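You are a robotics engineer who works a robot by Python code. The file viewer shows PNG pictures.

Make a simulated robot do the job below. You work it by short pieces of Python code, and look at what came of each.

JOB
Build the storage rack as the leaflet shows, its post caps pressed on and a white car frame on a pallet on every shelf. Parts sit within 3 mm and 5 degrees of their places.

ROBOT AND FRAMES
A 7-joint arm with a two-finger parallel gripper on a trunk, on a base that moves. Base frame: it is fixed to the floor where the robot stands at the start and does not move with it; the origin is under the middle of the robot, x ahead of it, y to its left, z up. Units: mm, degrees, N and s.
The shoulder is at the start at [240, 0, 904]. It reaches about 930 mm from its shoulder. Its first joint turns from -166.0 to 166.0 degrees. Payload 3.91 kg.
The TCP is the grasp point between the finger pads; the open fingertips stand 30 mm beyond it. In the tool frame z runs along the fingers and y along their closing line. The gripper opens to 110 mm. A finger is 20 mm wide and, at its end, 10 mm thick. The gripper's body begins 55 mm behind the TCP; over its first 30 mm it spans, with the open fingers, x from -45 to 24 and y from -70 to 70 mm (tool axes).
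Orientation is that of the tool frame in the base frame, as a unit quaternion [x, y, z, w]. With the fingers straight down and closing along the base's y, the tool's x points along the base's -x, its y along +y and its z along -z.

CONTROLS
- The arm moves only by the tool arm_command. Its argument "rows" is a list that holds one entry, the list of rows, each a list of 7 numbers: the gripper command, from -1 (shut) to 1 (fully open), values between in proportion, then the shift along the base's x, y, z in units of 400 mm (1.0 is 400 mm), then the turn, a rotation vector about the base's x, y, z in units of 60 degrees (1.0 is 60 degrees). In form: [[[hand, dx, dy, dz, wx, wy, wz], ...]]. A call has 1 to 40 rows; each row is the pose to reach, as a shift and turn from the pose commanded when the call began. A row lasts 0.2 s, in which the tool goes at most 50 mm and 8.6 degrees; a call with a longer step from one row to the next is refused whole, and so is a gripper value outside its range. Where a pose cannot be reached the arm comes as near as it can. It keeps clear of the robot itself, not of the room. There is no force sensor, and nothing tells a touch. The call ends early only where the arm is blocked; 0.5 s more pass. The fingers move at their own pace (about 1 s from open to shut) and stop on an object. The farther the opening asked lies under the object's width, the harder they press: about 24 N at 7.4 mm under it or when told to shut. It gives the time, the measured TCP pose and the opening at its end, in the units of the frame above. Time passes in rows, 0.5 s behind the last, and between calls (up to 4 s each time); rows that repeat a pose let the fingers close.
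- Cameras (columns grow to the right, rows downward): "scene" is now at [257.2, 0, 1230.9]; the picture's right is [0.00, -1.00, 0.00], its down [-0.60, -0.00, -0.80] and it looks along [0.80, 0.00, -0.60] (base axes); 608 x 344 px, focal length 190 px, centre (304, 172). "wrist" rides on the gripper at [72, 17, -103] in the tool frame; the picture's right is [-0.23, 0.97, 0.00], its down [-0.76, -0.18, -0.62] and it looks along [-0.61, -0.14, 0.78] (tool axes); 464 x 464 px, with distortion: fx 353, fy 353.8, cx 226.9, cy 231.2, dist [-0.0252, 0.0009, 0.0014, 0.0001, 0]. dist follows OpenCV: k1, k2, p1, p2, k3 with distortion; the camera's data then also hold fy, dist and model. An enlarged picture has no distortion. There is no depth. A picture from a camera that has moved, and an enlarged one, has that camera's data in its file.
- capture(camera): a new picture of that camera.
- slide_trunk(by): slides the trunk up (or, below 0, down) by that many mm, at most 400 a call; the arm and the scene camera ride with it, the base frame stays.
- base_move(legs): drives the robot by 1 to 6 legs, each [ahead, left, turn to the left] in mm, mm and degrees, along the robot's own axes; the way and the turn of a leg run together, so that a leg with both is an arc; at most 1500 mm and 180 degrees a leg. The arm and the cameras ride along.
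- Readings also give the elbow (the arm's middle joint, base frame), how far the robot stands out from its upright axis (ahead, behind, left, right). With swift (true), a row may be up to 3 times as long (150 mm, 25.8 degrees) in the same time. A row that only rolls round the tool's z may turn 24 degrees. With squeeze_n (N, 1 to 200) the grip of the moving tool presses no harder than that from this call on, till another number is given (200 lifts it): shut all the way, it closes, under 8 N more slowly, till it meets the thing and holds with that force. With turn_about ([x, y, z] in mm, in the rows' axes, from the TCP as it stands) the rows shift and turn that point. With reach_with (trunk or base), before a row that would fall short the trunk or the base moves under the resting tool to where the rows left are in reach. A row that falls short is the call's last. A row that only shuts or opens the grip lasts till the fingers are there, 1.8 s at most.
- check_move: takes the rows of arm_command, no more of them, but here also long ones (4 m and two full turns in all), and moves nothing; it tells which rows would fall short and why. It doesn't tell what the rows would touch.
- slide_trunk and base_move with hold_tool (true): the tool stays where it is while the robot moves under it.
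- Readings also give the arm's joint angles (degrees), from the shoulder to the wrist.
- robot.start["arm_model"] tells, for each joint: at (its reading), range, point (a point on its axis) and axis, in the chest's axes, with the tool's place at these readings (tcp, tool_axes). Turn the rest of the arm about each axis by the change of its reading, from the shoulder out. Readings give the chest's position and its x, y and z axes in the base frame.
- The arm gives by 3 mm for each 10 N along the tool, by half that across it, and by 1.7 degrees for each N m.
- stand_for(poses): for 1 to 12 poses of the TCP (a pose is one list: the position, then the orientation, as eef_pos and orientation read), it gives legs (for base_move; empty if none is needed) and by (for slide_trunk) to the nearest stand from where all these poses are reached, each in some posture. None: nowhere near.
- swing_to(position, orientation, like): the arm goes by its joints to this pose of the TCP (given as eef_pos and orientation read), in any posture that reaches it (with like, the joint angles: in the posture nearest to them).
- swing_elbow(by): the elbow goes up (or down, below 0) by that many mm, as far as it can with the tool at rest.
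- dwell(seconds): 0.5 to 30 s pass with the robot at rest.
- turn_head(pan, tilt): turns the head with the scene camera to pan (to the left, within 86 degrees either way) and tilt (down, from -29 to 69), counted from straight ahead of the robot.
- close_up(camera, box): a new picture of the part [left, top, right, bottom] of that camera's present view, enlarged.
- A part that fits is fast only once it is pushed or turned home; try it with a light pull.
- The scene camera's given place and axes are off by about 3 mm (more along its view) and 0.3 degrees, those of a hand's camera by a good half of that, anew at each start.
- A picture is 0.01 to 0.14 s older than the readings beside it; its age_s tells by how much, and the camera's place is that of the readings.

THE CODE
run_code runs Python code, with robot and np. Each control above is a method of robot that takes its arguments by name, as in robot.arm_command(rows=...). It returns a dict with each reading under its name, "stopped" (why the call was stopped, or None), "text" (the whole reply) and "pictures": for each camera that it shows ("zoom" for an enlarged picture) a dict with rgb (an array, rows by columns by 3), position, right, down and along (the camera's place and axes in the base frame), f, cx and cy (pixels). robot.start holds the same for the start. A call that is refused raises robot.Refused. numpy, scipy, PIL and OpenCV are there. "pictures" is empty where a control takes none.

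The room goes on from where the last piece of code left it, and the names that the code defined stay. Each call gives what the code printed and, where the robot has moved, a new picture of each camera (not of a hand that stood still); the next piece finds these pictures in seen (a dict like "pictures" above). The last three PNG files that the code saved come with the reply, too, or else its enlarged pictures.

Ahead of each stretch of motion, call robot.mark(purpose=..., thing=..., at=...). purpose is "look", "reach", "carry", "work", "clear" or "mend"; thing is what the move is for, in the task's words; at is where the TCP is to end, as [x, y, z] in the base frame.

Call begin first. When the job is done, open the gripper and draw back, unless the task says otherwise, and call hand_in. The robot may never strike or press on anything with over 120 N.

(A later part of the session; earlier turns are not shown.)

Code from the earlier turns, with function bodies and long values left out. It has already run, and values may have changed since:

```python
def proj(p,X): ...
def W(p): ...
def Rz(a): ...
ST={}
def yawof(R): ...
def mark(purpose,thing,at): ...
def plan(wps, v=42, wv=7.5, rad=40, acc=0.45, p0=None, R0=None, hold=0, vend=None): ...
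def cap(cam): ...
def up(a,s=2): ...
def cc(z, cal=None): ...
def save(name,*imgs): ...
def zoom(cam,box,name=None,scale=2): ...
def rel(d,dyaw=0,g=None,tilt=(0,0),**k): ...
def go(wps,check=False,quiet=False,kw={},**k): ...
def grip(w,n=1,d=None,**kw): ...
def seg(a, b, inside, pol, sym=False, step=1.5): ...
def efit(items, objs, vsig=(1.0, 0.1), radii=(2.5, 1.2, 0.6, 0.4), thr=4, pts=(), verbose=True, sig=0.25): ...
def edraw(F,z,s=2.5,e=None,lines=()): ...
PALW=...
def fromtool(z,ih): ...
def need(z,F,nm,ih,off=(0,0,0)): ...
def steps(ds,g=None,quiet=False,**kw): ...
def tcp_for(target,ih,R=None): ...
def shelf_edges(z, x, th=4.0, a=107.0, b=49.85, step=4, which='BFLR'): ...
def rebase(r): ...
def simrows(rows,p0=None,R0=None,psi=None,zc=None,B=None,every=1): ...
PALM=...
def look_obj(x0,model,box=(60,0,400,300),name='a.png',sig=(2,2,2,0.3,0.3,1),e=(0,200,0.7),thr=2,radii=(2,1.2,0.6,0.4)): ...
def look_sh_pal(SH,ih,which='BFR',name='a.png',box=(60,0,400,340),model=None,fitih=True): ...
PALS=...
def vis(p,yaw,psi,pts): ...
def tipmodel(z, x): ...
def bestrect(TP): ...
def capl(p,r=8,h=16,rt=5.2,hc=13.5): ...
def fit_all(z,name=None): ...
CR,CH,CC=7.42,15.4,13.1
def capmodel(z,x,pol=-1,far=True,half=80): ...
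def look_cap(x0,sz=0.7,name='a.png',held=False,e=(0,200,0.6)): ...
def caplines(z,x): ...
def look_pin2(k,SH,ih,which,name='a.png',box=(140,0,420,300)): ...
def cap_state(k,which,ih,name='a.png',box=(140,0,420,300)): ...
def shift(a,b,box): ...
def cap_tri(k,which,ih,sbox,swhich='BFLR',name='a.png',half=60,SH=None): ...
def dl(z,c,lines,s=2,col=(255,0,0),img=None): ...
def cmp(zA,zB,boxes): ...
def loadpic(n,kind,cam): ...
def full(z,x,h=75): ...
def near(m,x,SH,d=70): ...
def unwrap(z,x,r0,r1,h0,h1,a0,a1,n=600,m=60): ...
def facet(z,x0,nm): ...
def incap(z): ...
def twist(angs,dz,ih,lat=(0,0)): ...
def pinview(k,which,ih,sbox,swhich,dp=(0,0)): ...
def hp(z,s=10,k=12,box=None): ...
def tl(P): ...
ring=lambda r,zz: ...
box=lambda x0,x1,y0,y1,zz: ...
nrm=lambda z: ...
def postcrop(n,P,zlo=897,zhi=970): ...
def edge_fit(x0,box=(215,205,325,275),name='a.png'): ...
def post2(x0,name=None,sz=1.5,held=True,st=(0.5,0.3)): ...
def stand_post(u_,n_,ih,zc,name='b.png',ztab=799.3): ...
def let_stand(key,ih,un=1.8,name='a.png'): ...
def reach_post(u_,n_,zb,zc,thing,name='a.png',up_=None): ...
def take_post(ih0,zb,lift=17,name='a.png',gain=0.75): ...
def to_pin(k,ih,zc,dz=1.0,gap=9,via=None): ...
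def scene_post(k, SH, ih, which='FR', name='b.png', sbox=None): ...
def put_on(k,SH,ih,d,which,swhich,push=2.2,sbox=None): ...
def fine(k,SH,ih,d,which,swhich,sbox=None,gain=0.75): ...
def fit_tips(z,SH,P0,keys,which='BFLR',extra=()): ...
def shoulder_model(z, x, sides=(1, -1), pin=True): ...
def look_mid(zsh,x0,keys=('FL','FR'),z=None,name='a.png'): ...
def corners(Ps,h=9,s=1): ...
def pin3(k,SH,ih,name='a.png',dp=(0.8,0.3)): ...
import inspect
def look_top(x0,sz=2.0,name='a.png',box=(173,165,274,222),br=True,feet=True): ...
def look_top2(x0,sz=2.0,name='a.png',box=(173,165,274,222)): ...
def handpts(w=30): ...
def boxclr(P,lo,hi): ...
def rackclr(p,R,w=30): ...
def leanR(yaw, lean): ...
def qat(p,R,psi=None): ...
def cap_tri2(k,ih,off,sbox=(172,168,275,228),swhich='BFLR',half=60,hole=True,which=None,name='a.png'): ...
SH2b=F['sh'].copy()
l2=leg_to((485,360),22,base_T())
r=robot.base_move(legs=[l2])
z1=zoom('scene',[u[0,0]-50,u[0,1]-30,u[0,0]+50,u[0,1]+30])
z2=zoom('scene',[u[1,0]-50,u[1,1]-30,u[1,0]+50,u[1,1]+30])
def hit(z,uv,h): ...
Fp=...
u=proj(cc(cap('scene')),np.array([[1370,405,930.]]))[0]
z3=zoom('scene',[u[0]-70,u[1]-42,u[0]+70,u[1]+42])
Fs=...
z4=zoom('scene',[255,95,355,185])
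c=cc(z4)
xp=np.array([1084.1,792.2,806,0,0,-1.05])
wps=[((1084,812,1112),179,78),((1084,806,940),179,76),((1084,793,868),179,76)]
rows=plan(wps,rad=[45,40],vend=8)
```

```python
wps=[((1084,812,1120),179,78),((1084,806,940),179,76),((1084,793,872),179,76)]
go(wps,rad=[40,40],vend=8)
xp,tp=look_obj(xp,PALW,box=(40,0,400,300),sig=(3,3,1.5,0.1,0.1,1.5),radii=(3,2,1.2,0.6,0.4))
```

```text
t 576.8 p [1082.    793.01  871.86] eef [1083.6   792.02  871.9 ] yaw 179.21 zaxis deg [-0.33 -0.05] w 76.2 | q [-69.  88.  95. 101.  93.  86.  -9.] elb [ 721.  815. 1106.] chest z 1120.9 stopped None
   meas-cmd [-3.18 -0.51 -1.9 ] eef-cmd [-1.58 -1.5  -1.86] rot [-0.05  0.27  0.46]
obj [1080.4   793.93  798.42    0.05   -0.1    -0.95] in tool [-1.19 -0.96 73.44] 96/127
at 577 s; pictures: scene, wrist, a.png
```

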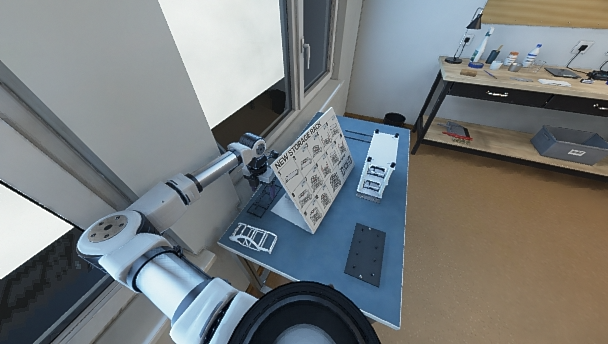

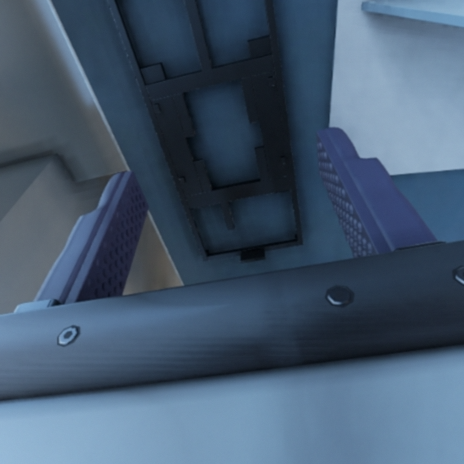

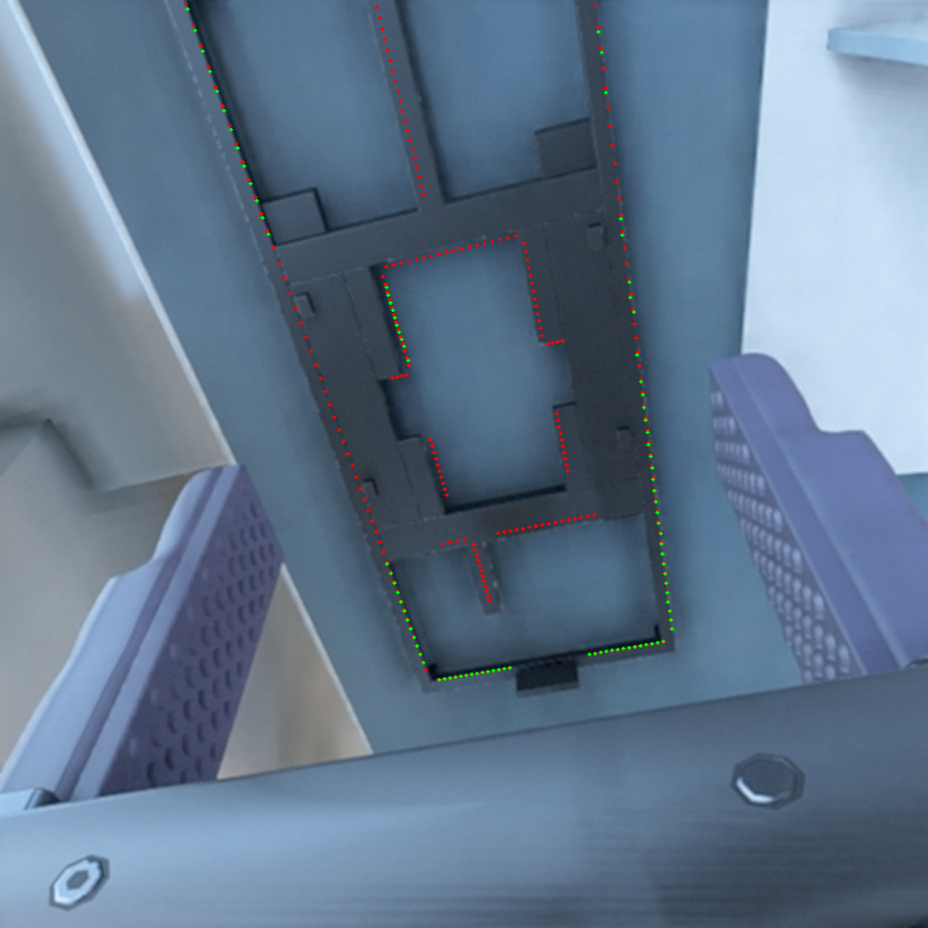

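```python
z=zoom('wrist',(40,0,400,300))
for h in (805,806,807):
    A,B_,C,D=[hit(z,(a/2,b/2),h) for a,b in [(425,691),(674,650),(169,0),(608,0)]]
    print(h,A.round(1),B_.round(1),C.round(1),D.round(1))
A,B_,C,D=[hit(z,(a/2,b/2),806) for a,b in [(425,691),(674,650),(169,0),(608,0)]]
x0=np.r_[(A[:2]+B_[:2])/2+82.55*np.array([1,-0.017]),806,0,0,-1.0]; print(x0)
xp,tp=look_obj(x0,PALW,box=(40,0,400,300),sig=(1.5,1.5,1.0,0.1,0.1,0.7),radii=(1.2,0.8,0.5,0.4),thr=1.0)
```

```text
805 [1000.9  828.   805. ] [999.7 763.  805. ] [1154.4  825.8  805. ] [1137.9  758.6  805. ]
806 [1001.8  827.7  806. ] [1000.6  763.1  806. ] [1154.4  825.5  806. ] [1138.   758.7  806. ]
807 [1002.7  827.4  807. ] [1001.5  763.1  807. ] [1154.4  825.2  807. ] [1138.1  758.8  807. ]
[1083.74  793.99  806.      0.      0.     -1.  ]
obj [1083.83  794.47  805.83    0.04    0.24   -1.12] in tool [ 2.19 -1.54 66.02] 174/195
at 577 s; pictures: a.png
```

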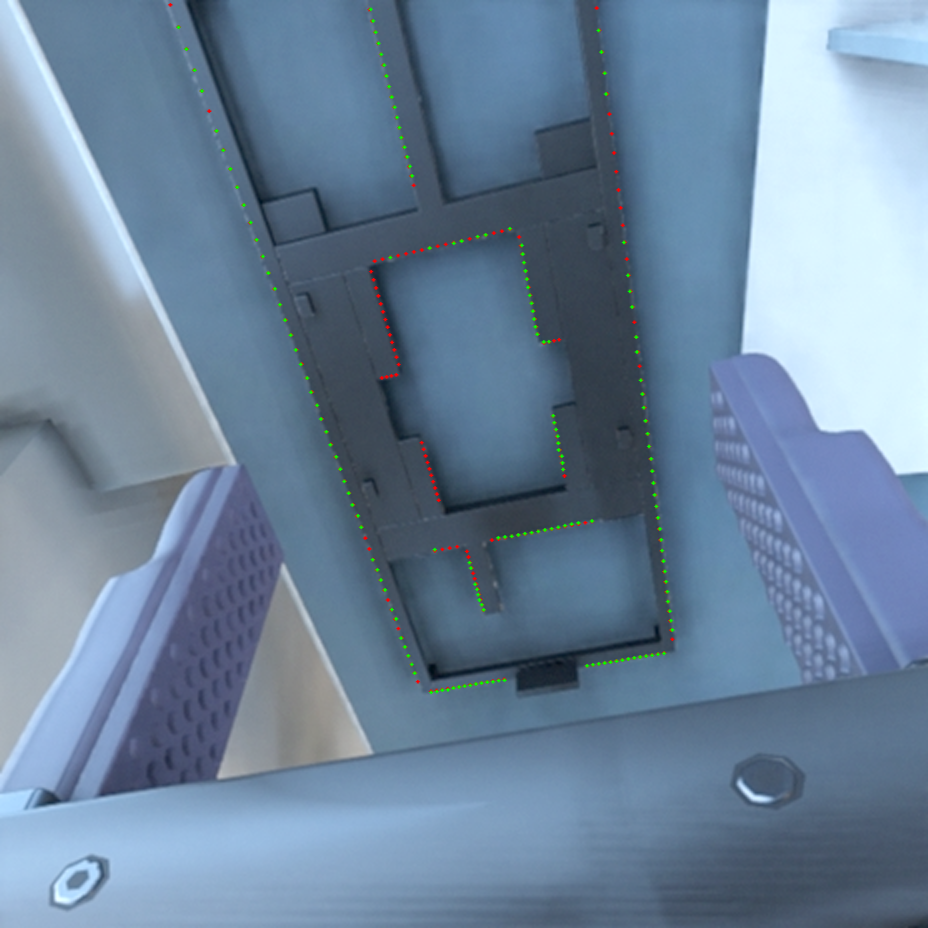

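```python
d=ST['R']@(tp[0]-[0,0,26.3+8]); dy=xp[5]+180-(yawof(ST['R'])%360); print(d,dy)
go([rel(d,dyaw=dy*0.8)],vend=5,v=25)
x0=xp.copy(); x0[3:5]=0
xp,tp=look_obj(x0,PALW,box=(40,0,400,300),sig=(1.5,1.5,1.0,0.1,0.1,0.5),radii=(1.5,1.0,0.6,0.4),thr=1.0)
```

```text
[  2.03   1.48 -31.73] -0.3305632400446825
t 578.0 p [1086.21  794.8   841.59] eef [1087.36  794.86  842.  ] yaw 178.75 zaxis deg [-0.37 -0.11] w 76.2 | q [-68.  86.  97. 100.  95.  84.  -8.] elb [ 730.  817. 1090.] chest z 1120.9 stopped None
   meas-cmd [-1.   -0.2  -0.44] eef-cmd [ 0.15 -0.14 -0.03] rot [-0.11  0.31  0.26]
obj [1084.51  795.05  805.15    0.05    0.02   -1.03] in tool [-1.47 -0.29 36.45] 155/177
at 578 s; pictures: scene, wrist, a.png
```

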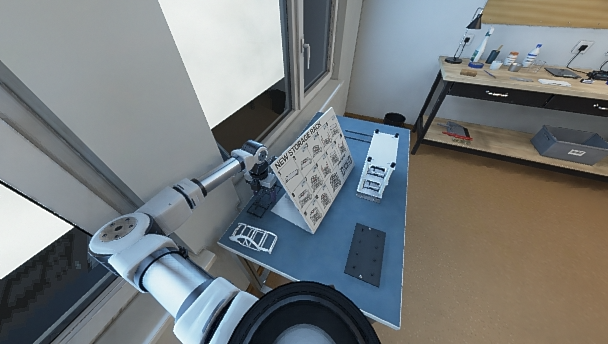

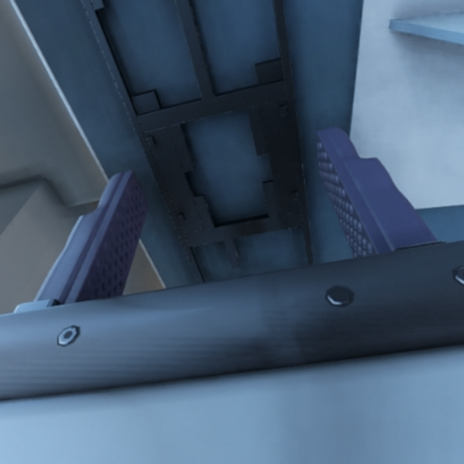

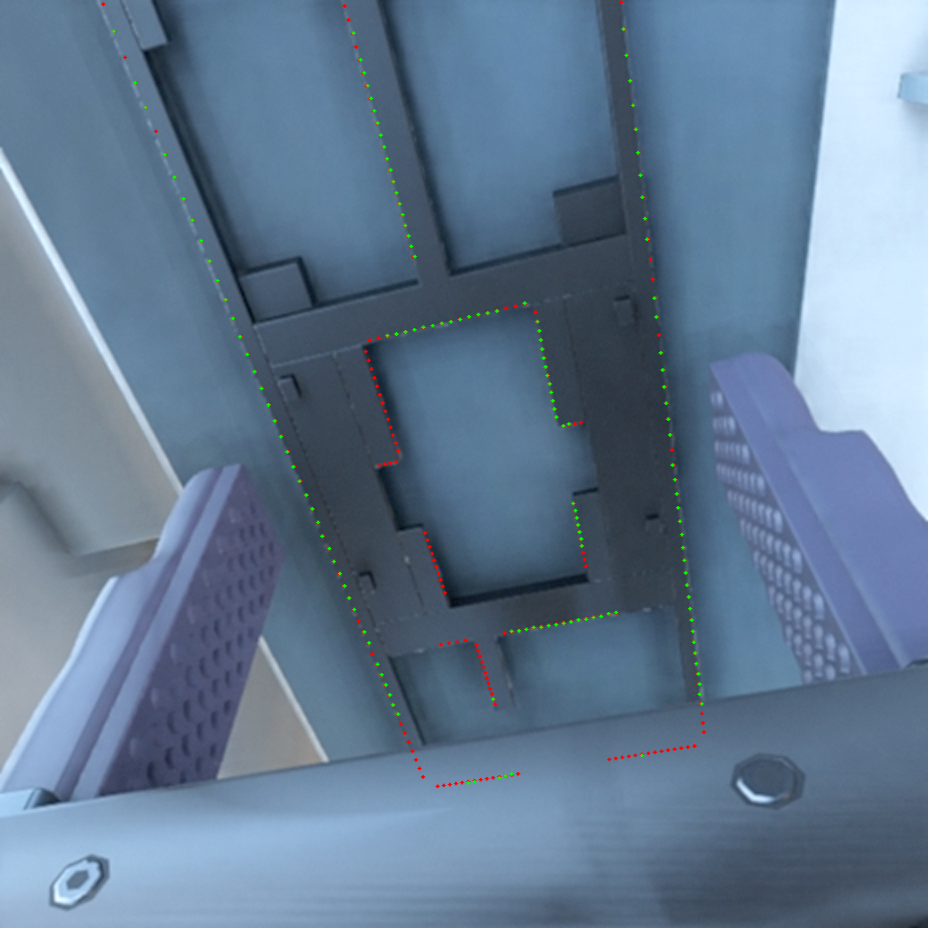

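```python
d=ST['R']@(tp[0]-[0,0,26.3]); print(d)
steps([np.array([d[0]*0.7,d[1]*0.7,d[2]])*f for f in (0.4,0.78,1)],quiet=True)
x0=xp.copy(); x0[3:5]=0
xp,tp=look_obj(x0,PALW,box=(40,0,400,300),sig=(1.5,1.5,1.0,0.1,0.1,0.5),radii=(1.5,1.0,0.6,0.4),thr=1.0,name=None)
assert abs(tp[0][2]-26.3)<1.2 and abs(tp[0][1])<2
grip(54)
x0=fromtool(cap('wrist'),(np.array([tp[0][0],0,tp[0][2]]),tp[1]))
xp,ihq=look_obj(x0,PALW,box=(40,0,400,300),sig=(1,1,0.7,0.1,0.1,0.5),radii=(1.2,0.8,0.5,0.4),thr=1.0)
```

```text
[ -1.52   0.3  -10.14]
obj [1083.78  794.09  805.69    0.05    0.04   -1.13] in tool [ 0.39  0.43 25.06] 132/149
Traceback (most recent call last):
  File "code385", line 5, in <module>
    assert abs(tp[0][2]-26.3)<1.2 and abs(tp[0][1])<2
           ^^^^^^^^^^^^^^^^^^^^^^^^^^^^^^^^^^^^^^^^^^
AssertionError
at 579 s; pictures: scene, wrist, 2468_zoom.png
```

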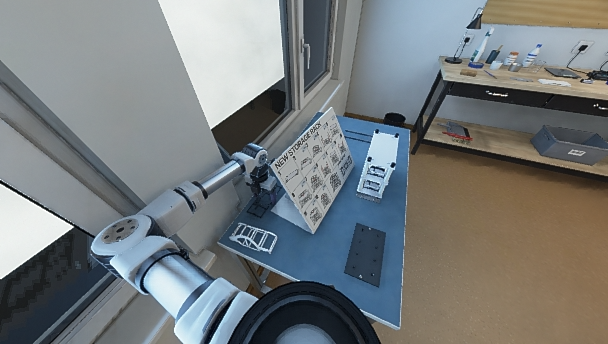

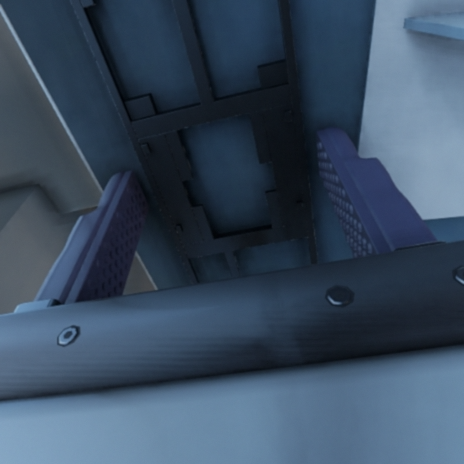

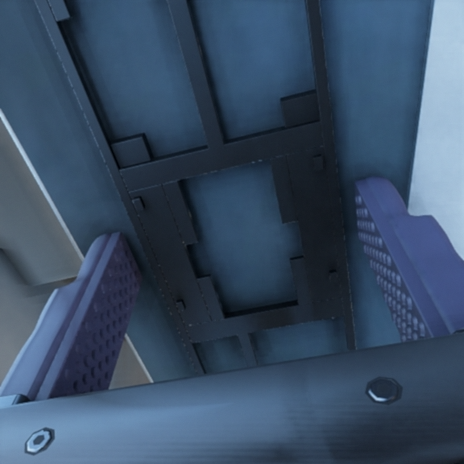

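```python
grip(54,d=(0,0,0.7))
x0=fromtool(cap('wrist'),(np.array([tp[0][0],0,tp[0][2]+0.6]),tp[1]))
xp,ihq=look_obj(x0,PALW,box=(40,0,400,300),sig=(1,1,0.7,0.1,0.1,0.5),radii=(1.2,0.8,0.5,0.4),thr=1.0)
```

```text
grip 54 -> 65.4 None [1084.67  795.59  831.78]
obj [1084.97  795.62  805.62    0.22   -0.05   -1.22] in tool [ 0.41 -0.01 26.16] 144/156
at 580 s; pictures: scene, wrist, a.png
```

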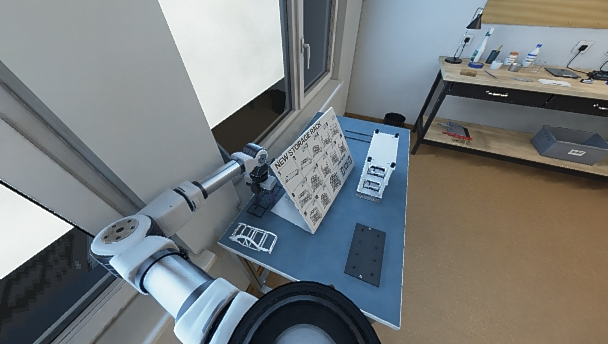

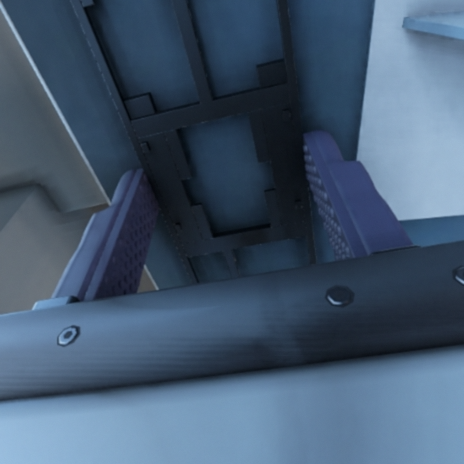

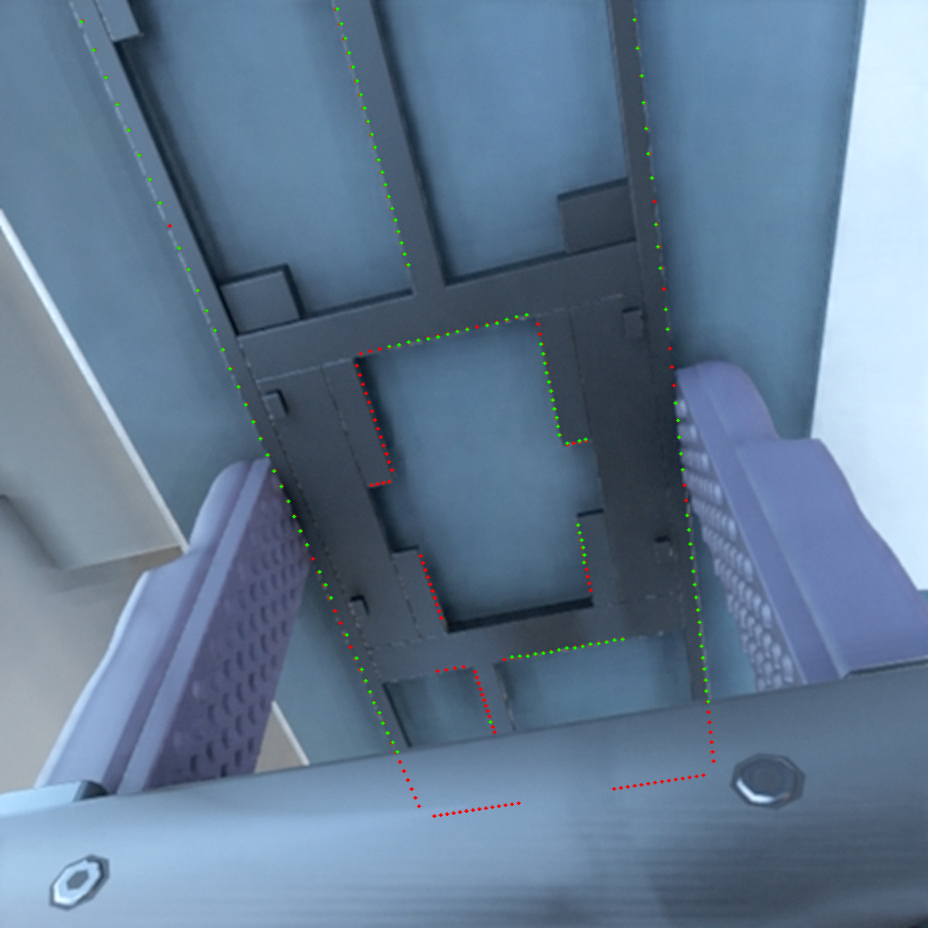

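```python
SHL=np.array([1372.6,405.2,976.6,0.07,0,0.0])
Rq=Rz(0.0-xp[5])@ST['R']
tg=tcp_for(SHL[:3]+[0,0,5.9+52],ihq,Rq); mark('carry','pallet',tg-[0,0,52]); p=ST['p']
wps=[((p[0],p[1],880),ST['R'],54),((p[0],p[1]+14,960),ST['R'],54),((p[0]+5,p[1]+14,1140),ST['R'],54),((1250,585,1140),Rq,54),((tg[0],tg[1],1110),Rq,54),(tg,Rq,54)]
rows=plan(wps,rad=[30,30,50,60,35],vend=7); simrows(rows,every=2)
go(wps,rad=[30,30,50,60,35],vend=7,check=True)
d=look_sh_pal(SHL,ihq,which='BFR')
u=proj(cc(cap('scene')),np.array([[1372,405,995.]]))[0]
zs=zoom('scene',[u[0]-52,u[1]-30,u[0]+52,u[1]+30]); save('b.png',up(zs['rgb'],2.5))
```

```text
0 [1085.  796.  841.] yaw 179 q [-68, 86, 97, 99, 95, 84, -7] elb [ 727.  813. 1091.] arm clr 39 hand clr 98
2 [1085.  801.  909.] yaw 179 q [-68, 91, 92, 100, 89, 88, -6] elb [ 724.  815. 1125.] arm clr 53 hand clr 69
4 [1086.  810.  992.] yaw 179 q [-68, 97, 85, 97, 83, 94, -5] elb [ 726.  812. 1166.] arm clr 110 hand clr 38
6 [1088.  810. 1075.] yaw 179 q [-67, 103, 79, 92, 77, 101, -3] elb [ 734.  803. 1207.] arm clr 172 hand clr 55
8 [1111.  780. 1139.] yaw 179 q [-61, 108, 75, 87, 73, 106, -6] elb [ 766.  789. 1239.] arm clr 206 hand clr 47
10 [1159.  712. 1140.] yaw 179 q [-52, 108, 75, 86, 73, 106, -15] elb [ 820.  774. 1239.] arm clr 183 hand clr 54
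12 [1207.  645. 1140.] yaw 180 q [-41, 108, 76, 83, 74, 106, -22] elb [ 878.  746. 1239.] arm clr 164 hand clr 44
14 [1255.  577. 1137.] yaw 180 q [-29, 108, 78, 76, 75, 106, -27] elb [ 934.  703. 1237.] arm clr 128 hand clr 59
16 [1302.  509. 1127.] yaw 180 q [-17, 107, 81, 66, 78, 105, -29] elb [ 984.  647. 1231.] arm clr 111 hand clr 106
18 [1346.  444. 1116.] yaw 180 q [-3, 106, 84, 52, 81, 105, -28] elb [1024.  575. 1225.] arm clr 133 hand clr 151
20 [1371.  407. 1091.] yaw 180 q [5, 104, 86, 43, 83, 103, -26] elb [1042.  528. 1211.] arm clr 156 hand clr 167
22 [1372.  405. 1064.] yaw 180 q [4, 102, 87, 45, 84, 101, -27] elb [1043.  535. 1198.] arm clr 142 hand clr 156
23 [1372.  405. 1061.] yaw 180 q [4, 102, 87, 46, 84, 101, -27] elb [1043.  536. 1197.] arm clr 140 hand clr 154
t 585.5 p [1369.8   404.42 1061.12] eef [1370.69  403.68 1062.5 ] yaw 179.69 zaxis deg [-0.02  0.11] w 65.4 | q [  3. 105.  93.  48.  77.  98. -28.] elb [1045.  540. 1212.] chest z 1121.2 stopped None
   meas-cmd [-3.97 -0.37 -0.35] eef-cmd [-3.08 -1.1   1.03] rot [ 0.11 -0.04 -0.01]
inliers 67 70
need [  2.55   0.66 -52.83  -0.18   0.21   0.13]
at 585 s; pictures: scene, wrist, a.png, b.png
```

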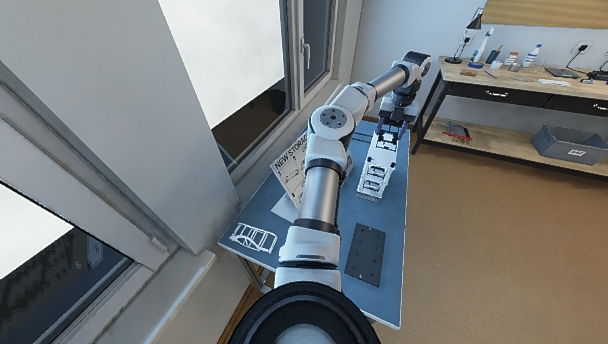

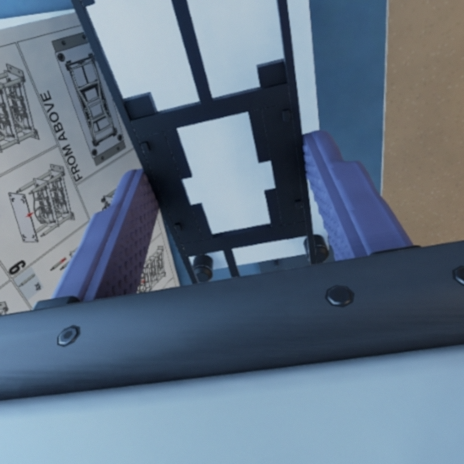

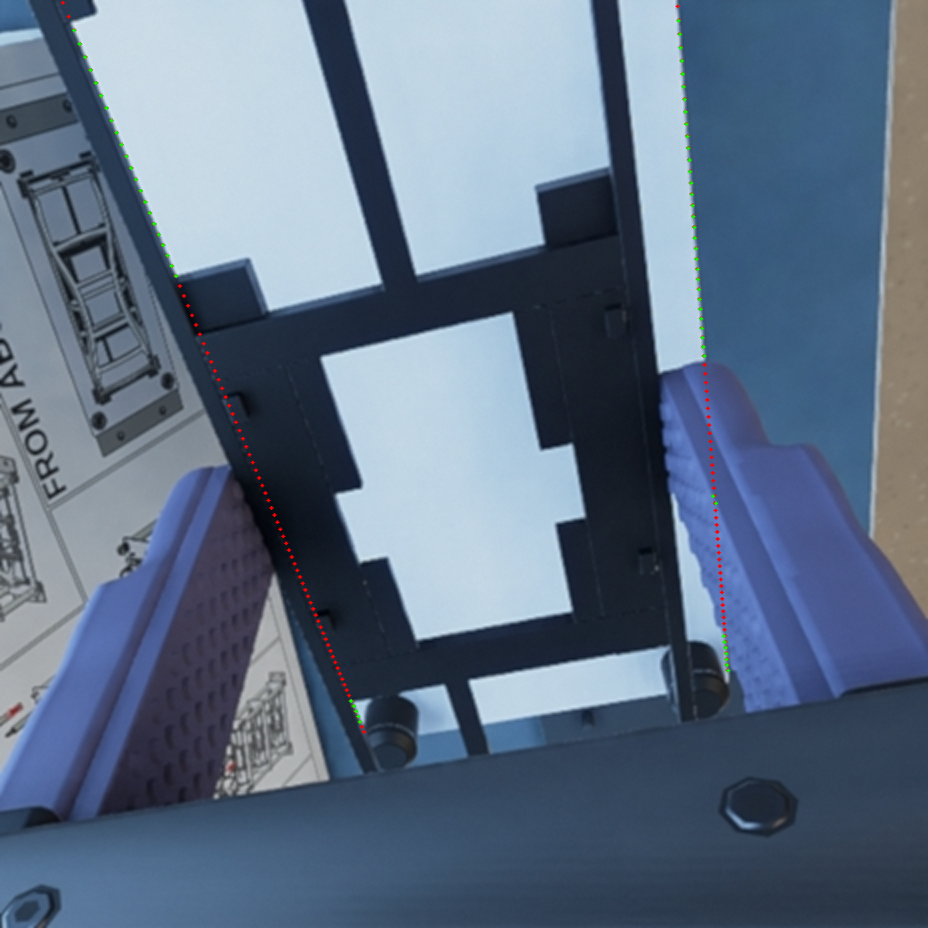

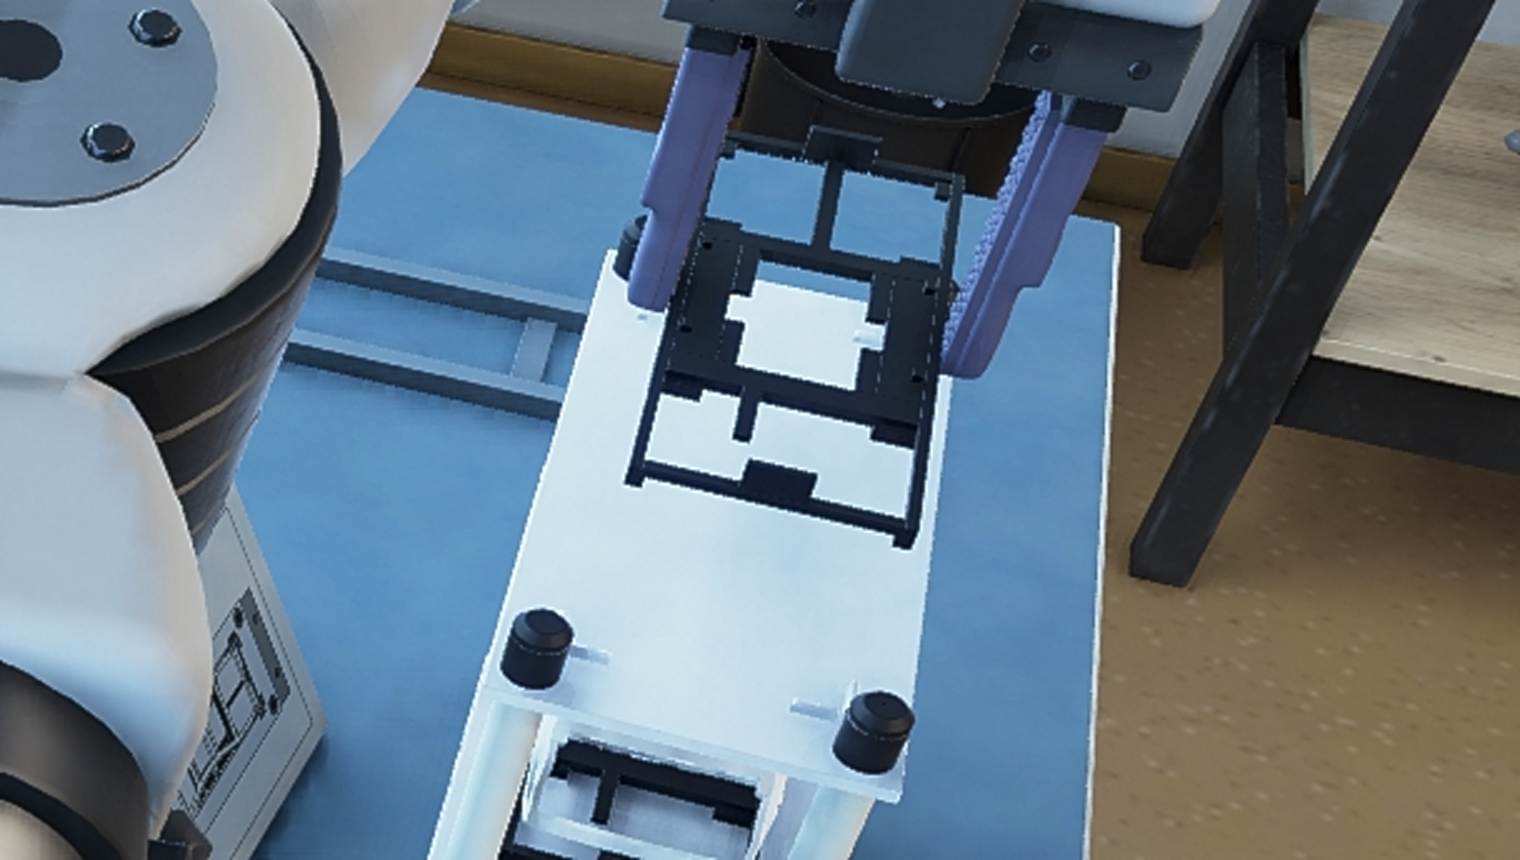

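```python
def segs_of(m):
    m=np.array(m); out=[]; s=0
    for i in range(1,len(m)+1):
        if i==len(m) or np.abs(m[i,3:9]-m[s,3:9]).max()>1e-3 or np.linalg.norm(m[i,:3]-m[i-1,:3])>6:
            out.append((m[s,:3].round(2).tolist(),m[i-1,:3].round(2).tolist(),m[s,6:10].round(1).tolist())); s=i
    return out
for nm in ('PALW','PALS','PALC'):
    print(nm); [print('  ',s) for s in segs_of(globals()[nm])]
print(type(PALM), len(PALM)); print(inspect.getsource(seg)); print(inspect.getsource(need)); print(CR,CC)
```

```text
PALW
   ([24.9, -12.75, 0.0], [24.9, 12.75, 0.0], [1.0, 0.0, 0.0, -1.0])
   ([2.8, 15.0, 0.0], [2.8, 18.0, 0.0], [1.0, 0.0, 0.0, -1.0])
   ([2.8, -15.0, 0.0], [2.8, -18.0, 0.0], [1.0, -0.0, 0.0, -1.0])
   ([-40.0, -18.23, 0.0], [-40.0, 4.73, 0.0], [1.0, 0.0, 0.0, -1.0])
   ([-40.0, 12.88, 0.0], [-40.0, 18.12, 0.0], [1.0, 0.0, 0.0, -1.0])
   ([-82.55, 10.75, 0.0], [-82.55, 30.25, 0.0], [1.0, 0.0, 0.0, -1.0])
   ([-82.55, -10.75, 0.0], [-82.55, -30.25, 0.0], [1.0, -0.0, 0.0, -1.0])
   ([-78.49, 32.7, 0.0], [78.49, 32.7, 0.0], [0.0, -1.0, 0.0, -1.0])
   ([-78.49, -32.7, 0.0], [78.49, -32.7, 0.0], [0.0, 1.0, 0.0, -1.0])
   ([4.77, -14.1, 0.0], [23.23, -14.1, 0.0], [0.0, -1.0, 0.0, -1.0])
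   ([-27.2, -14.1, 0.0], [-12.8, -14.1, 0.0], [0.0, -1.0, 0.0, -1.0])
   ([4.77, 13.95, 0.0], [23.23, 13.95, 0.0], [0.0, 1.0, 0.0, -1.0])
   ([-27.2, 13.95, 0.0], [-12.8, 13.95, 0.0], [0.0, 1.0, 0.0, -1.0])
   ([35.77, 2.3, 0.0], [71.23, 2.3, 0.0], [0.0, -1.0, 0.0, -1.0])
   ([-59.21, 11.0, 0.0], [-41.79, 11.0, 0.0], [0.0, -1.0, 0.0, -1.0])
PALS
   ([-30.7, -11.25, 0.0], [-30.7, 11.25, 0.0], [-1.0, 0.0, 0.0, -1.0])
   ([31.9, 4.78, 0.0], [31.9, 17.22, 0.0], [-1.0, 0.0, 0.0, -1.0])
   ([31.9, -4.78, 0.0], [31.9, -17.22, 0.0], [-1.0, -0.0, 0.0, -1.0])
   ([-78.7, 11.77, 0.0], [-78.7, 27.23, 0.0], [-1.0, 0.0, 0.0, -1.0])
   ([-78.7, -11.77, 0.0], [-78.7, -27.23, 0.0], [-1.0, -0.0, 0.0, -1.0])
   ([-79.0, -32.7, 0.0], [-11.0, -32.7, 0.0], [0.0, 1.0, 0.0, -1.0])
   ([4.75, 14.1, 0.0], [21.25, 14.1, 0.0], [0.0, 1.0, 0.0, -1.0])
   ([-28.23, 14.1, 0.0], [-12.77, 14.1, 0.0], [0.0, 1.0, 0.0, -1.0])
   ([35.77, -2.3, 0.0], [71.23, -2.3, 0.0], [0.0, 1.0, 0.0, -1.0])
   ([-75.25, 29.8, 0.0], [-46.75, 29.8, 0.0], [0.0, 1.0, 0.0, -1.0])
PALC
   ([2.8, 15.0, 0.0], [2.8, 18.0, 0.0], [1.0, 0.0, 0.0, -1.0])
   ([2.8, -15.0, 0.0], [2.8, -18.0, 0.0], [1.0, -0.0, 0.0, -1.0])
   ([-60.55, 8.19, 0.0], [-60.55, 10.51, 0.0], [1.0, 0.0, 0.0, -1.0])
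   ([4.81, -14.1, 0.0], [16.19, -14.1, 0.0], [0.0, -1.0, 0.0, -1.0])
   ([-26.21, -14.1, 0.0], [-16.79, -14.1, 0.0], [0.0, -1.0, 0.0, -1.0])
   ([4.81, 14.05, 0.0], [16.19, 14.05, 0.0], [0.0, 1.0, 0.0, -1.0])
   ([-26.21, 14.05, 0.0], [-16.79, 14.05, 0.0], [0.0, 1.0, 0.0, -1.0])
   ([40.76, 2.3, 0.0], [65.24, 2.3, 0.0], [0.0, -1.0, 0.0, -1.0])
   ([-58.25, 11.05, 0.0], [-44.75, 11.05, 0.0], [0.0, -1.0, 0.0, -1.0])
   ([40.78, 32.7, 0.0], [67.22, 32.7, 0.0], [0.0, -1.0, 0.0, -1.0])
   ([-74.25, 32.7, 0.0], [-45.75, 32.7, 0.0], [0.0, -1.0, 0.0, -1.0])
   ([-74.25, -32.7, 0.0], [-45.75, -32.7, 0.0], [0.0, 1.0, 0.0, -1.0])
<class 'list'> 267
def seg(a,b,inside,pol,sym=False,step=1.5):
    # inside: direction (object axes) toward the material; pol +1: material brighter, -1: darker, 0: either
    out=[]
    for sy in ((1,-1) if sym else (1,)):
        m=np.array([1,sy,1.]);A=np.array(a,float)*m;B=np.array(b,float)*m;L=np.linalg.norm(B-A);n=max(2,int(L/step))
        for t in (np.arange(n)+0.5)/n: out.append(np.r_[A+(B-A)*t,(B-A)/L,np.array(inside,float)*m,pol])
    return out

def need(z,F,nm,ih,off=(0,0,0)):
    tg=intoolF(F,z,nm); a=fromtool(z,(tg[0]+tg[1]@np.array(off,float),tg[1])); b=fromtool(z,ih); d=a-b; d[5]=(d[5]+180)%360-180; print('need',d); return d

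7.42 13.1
at 585 s; pictures: none, as the robot has not moved
```

```python
def sub(m,f): return [s for s in m if f(s)]
def look_top_pal(ih,name='a.png',wsh=None,off=(0,0,0),radii=(2.5,1.5,0.8,0.45)):
    zw=zoom('wrist',(60,0,400,340)); x0=fromtool(zw,ih)
    off=np.array(off,float); zw['position']=np.array(zw['position'],float)-W(off); x0[:3]-=off
    u=proj(cc(cap('scene')),np.array([[1372,405,985.]]))[0]; zs=zoom('scene',[u[0]-50,u[1]-30,u[0]+50,u[1]+27])
    if wsh is None:
        wsh=sub(shelf_edges(zw,SHL,which='F',step=2),lambda s:s[0]>15)+sub(shelf_edges(zw,SHL,which='L',step=2),lambda s:-27<s[1]<16)
    mp=sub(PALW,lambda s:s[0]>-62 and not (s[1]>30 and s[0]<100))
    ssh=shelf_edges(zs,SHL,which='BFL',step=2.5)
    F=efit([(zw,'pal',mp),(zw,'sh',wsh),(zs,'pal',PALS),(zs,'sh',ssh)],{'sh':(SHL,[0.01]*6),'pal':(x0,[2,2,2,0.25,0.25,0.5])},vsig=(1.5,0.12),radii=radii,thr=4,verbose=False)
    d=np.r_[SHL[:3]+[0,0,5.9],SHL[3:]]-F['pal']
    print('need',d,[f'{(abs(e)<0.25).sum()}/{len(e)}' for e in F['_er']],'arm offset',off-(F['_cam'](zw)['position']-cc(zw)['position']))
    if name: save(name,edraw(F,zw,2)); save('b.png',edraw(F,zs,2.5))
    return d,F
d,F=look_top_pal(ihq)
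```

```text
need [  1.18   1.06 -51.59  -0.08   0.33  -0.14] ['147/160', '58/58', '155/157', '203/221'] arm offset [-1.33  0.17  0.92]
at 585 s; pictures: a.png, b.png
```

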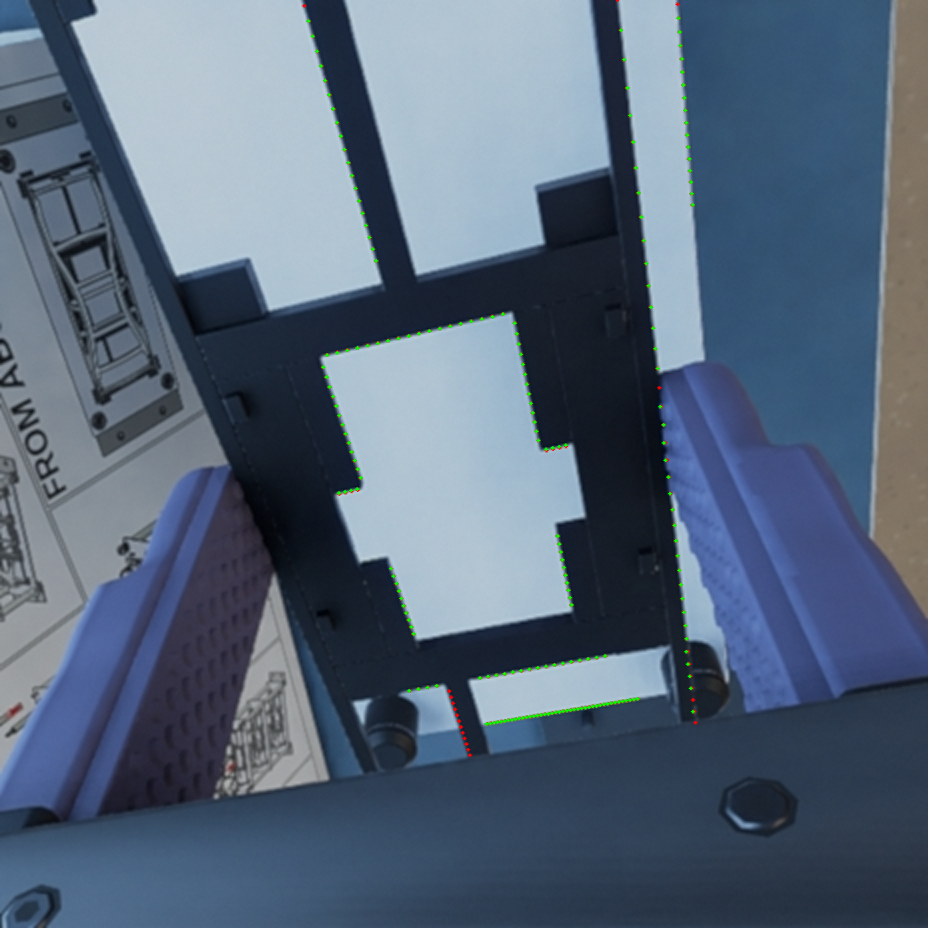

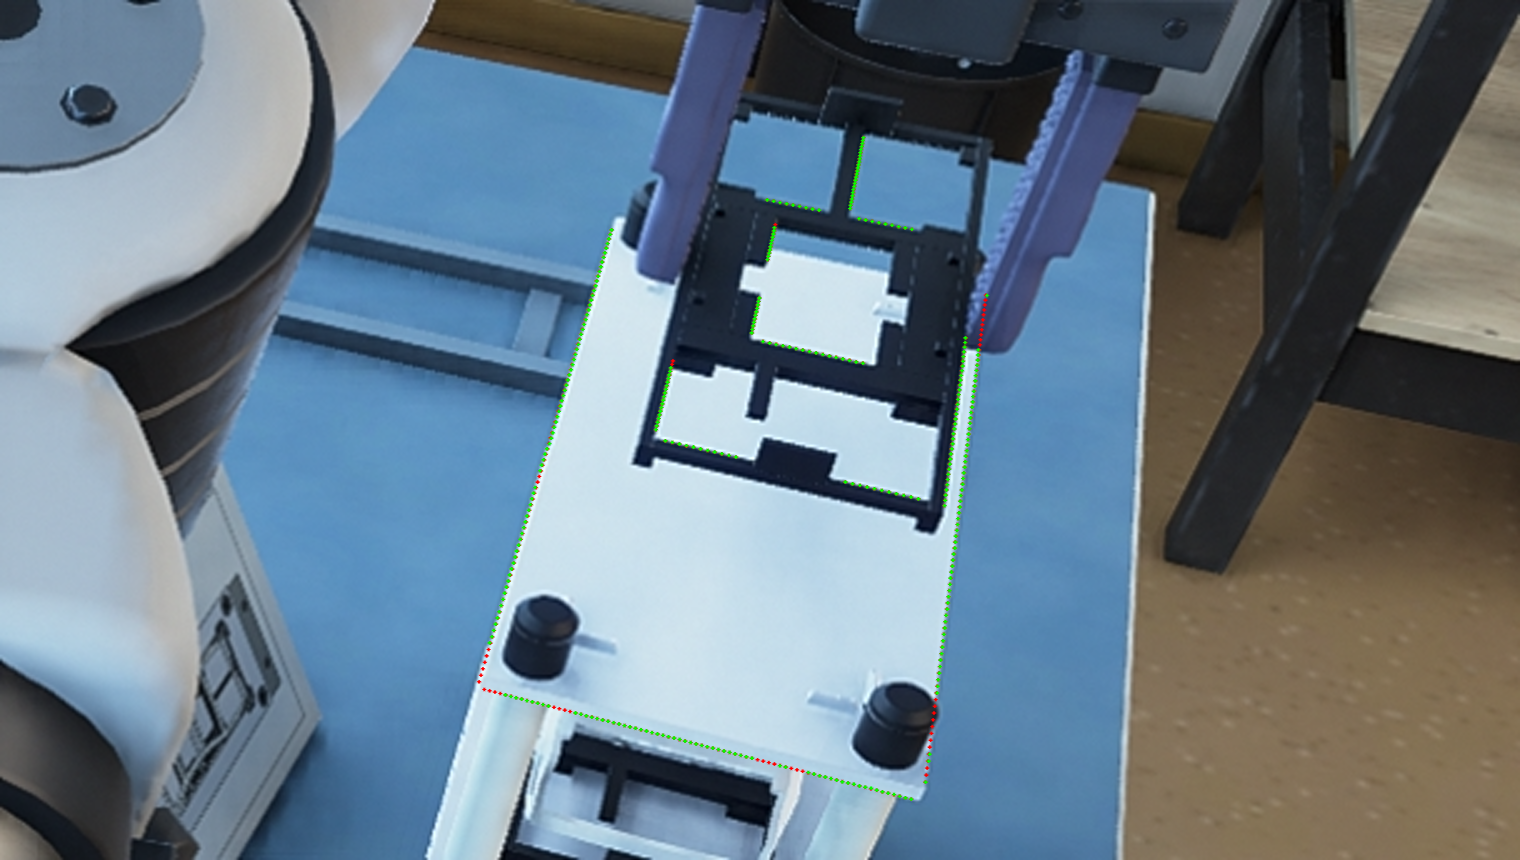

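```python
go([rel([d[0]*0.8,d[1]*0.8,d[2]+7.5],dyaw=d[5]*0.7,tilt=(0,d[4]*0.6))],v=28,vend=5)
zw=zoom('wrist',(60,0,400,340)); wsh=sub(shelf_edges(zw,SHL,which='BF',step=2),lambda s:s[0]>22)
d,F=look_top_pal(ihq,wsh=wsh,off=(-1.3,0.2,0.9))
```

```text
t 586.9 p [1372.77  405.5  1014.5 ] eef [1373.11  405.09 1015.3 ] yaw 179.67 zaxis deg [-0.44 -0.09] w 65.4 | q [  2. 101.  95.  50.  78.  94. -29.] elb [1045.  548. 1192.] chest z 1121.2 stopped None
   meas-cmd [-1.94 -0.13 -2.88] eef-cmd [-1.6  -0.54 -2.08] rot [-0.09  0.18  0.06]
need [-0.44 -0.01 -6.21  0.05 -0.19 -0.16] ['149/161', '32/32', '156/157', '172/201'] arm offset [-0.35  0.07 -0.27]
at 587 s; pictures: scene, wrist, a.png, b.png
```

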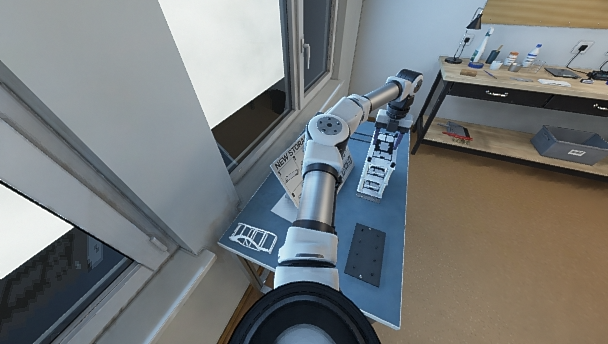

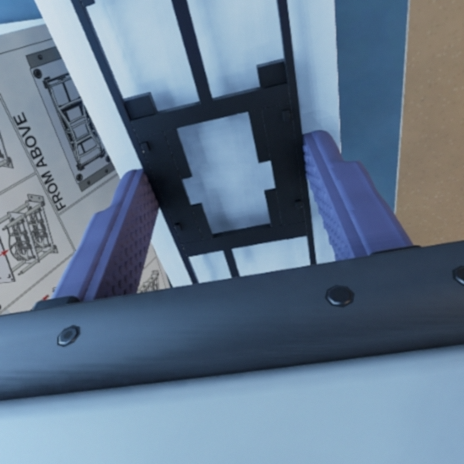

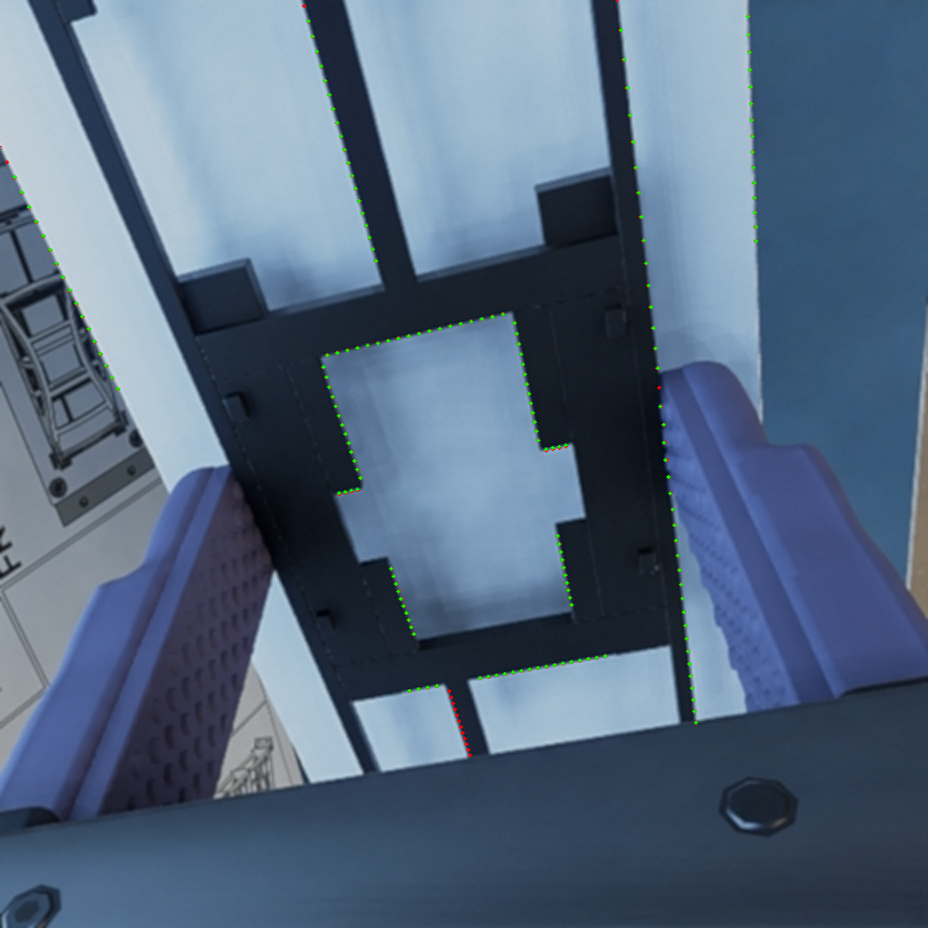

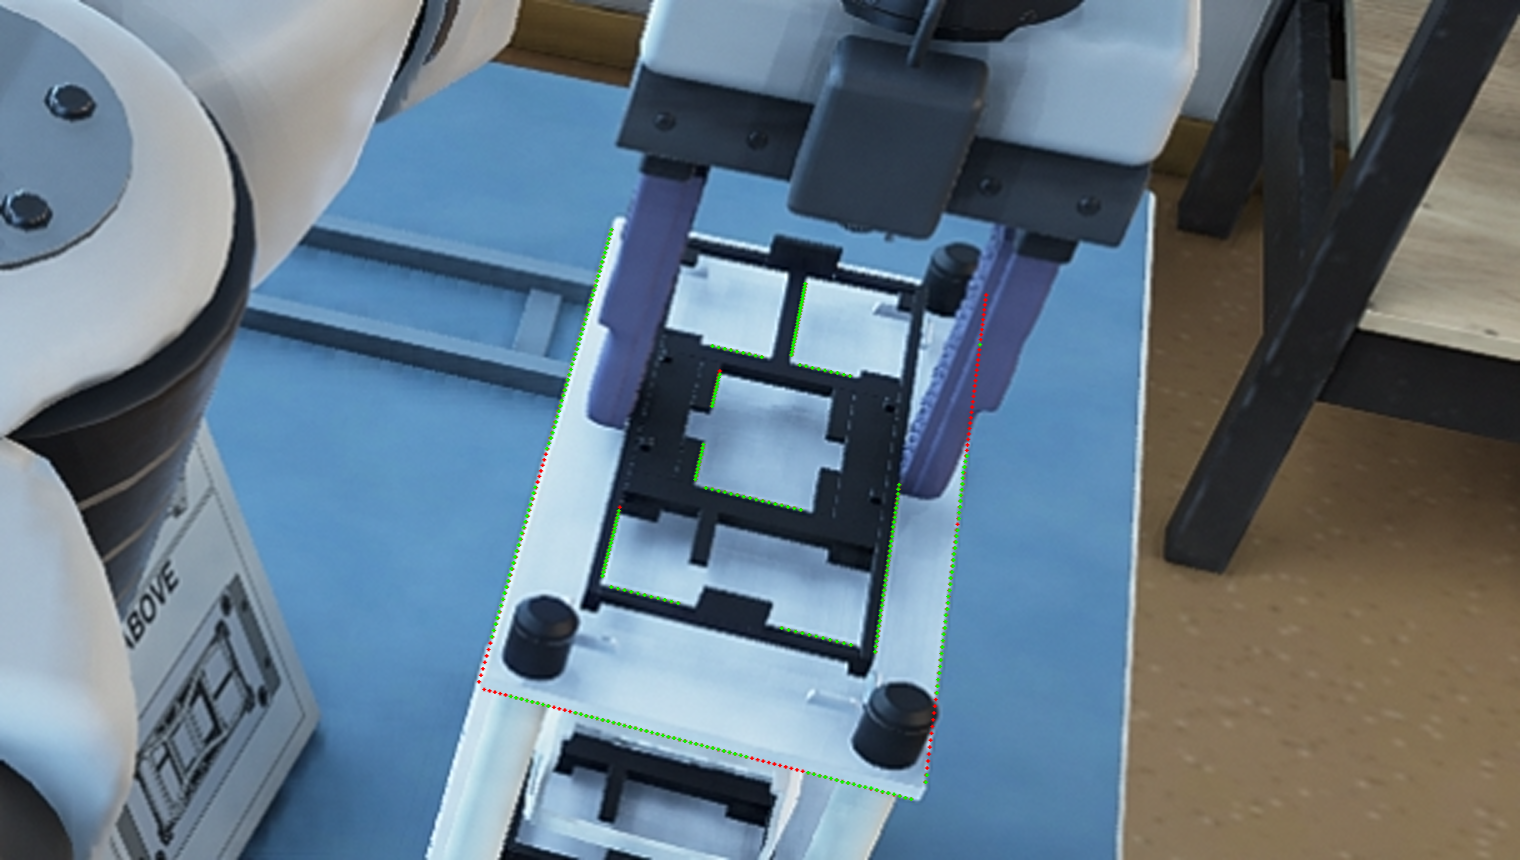

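```python
steps([np.array([-0.25,0,-7.2])*f for f in (0.4,0.75,1)])
zw=zoom('wrist',(60,0,400,340)); wsh=sub(shelf_edges(zw,SHL,which='BF',step=2),lambda s:s[0]>22)
d,F=look_top_pal(ihq,wsh=wsh,off=(-0.8,0.1,0.4))
```

```text
t 587.7 p [1373.82  405.17 1007.57] eef [1373.43  405.53 1008.6 ] yaw 179.65 zaxis deg [-0.32  0.02] w 65.4 | q [  2. 101.  95.  50.  78.  94. -29.] elb [1043.  552. 1187.] chest z 1121.2 stopped None
   meas-cmd [-0.64 -0.46 -2.61] eef-cmd [-1.04 -0.1  -1.58] rot [0.02 0.06 0.04]
need [-0.38  0.21 -0.06 -0.01 -0.09 -0.14] ['149/161', '30/30', '152/153', '184/206'] arm offset [ 0.78  0.05 -1.04]
at 588 s; pictures: scene, wrist, a.png, b.png
```

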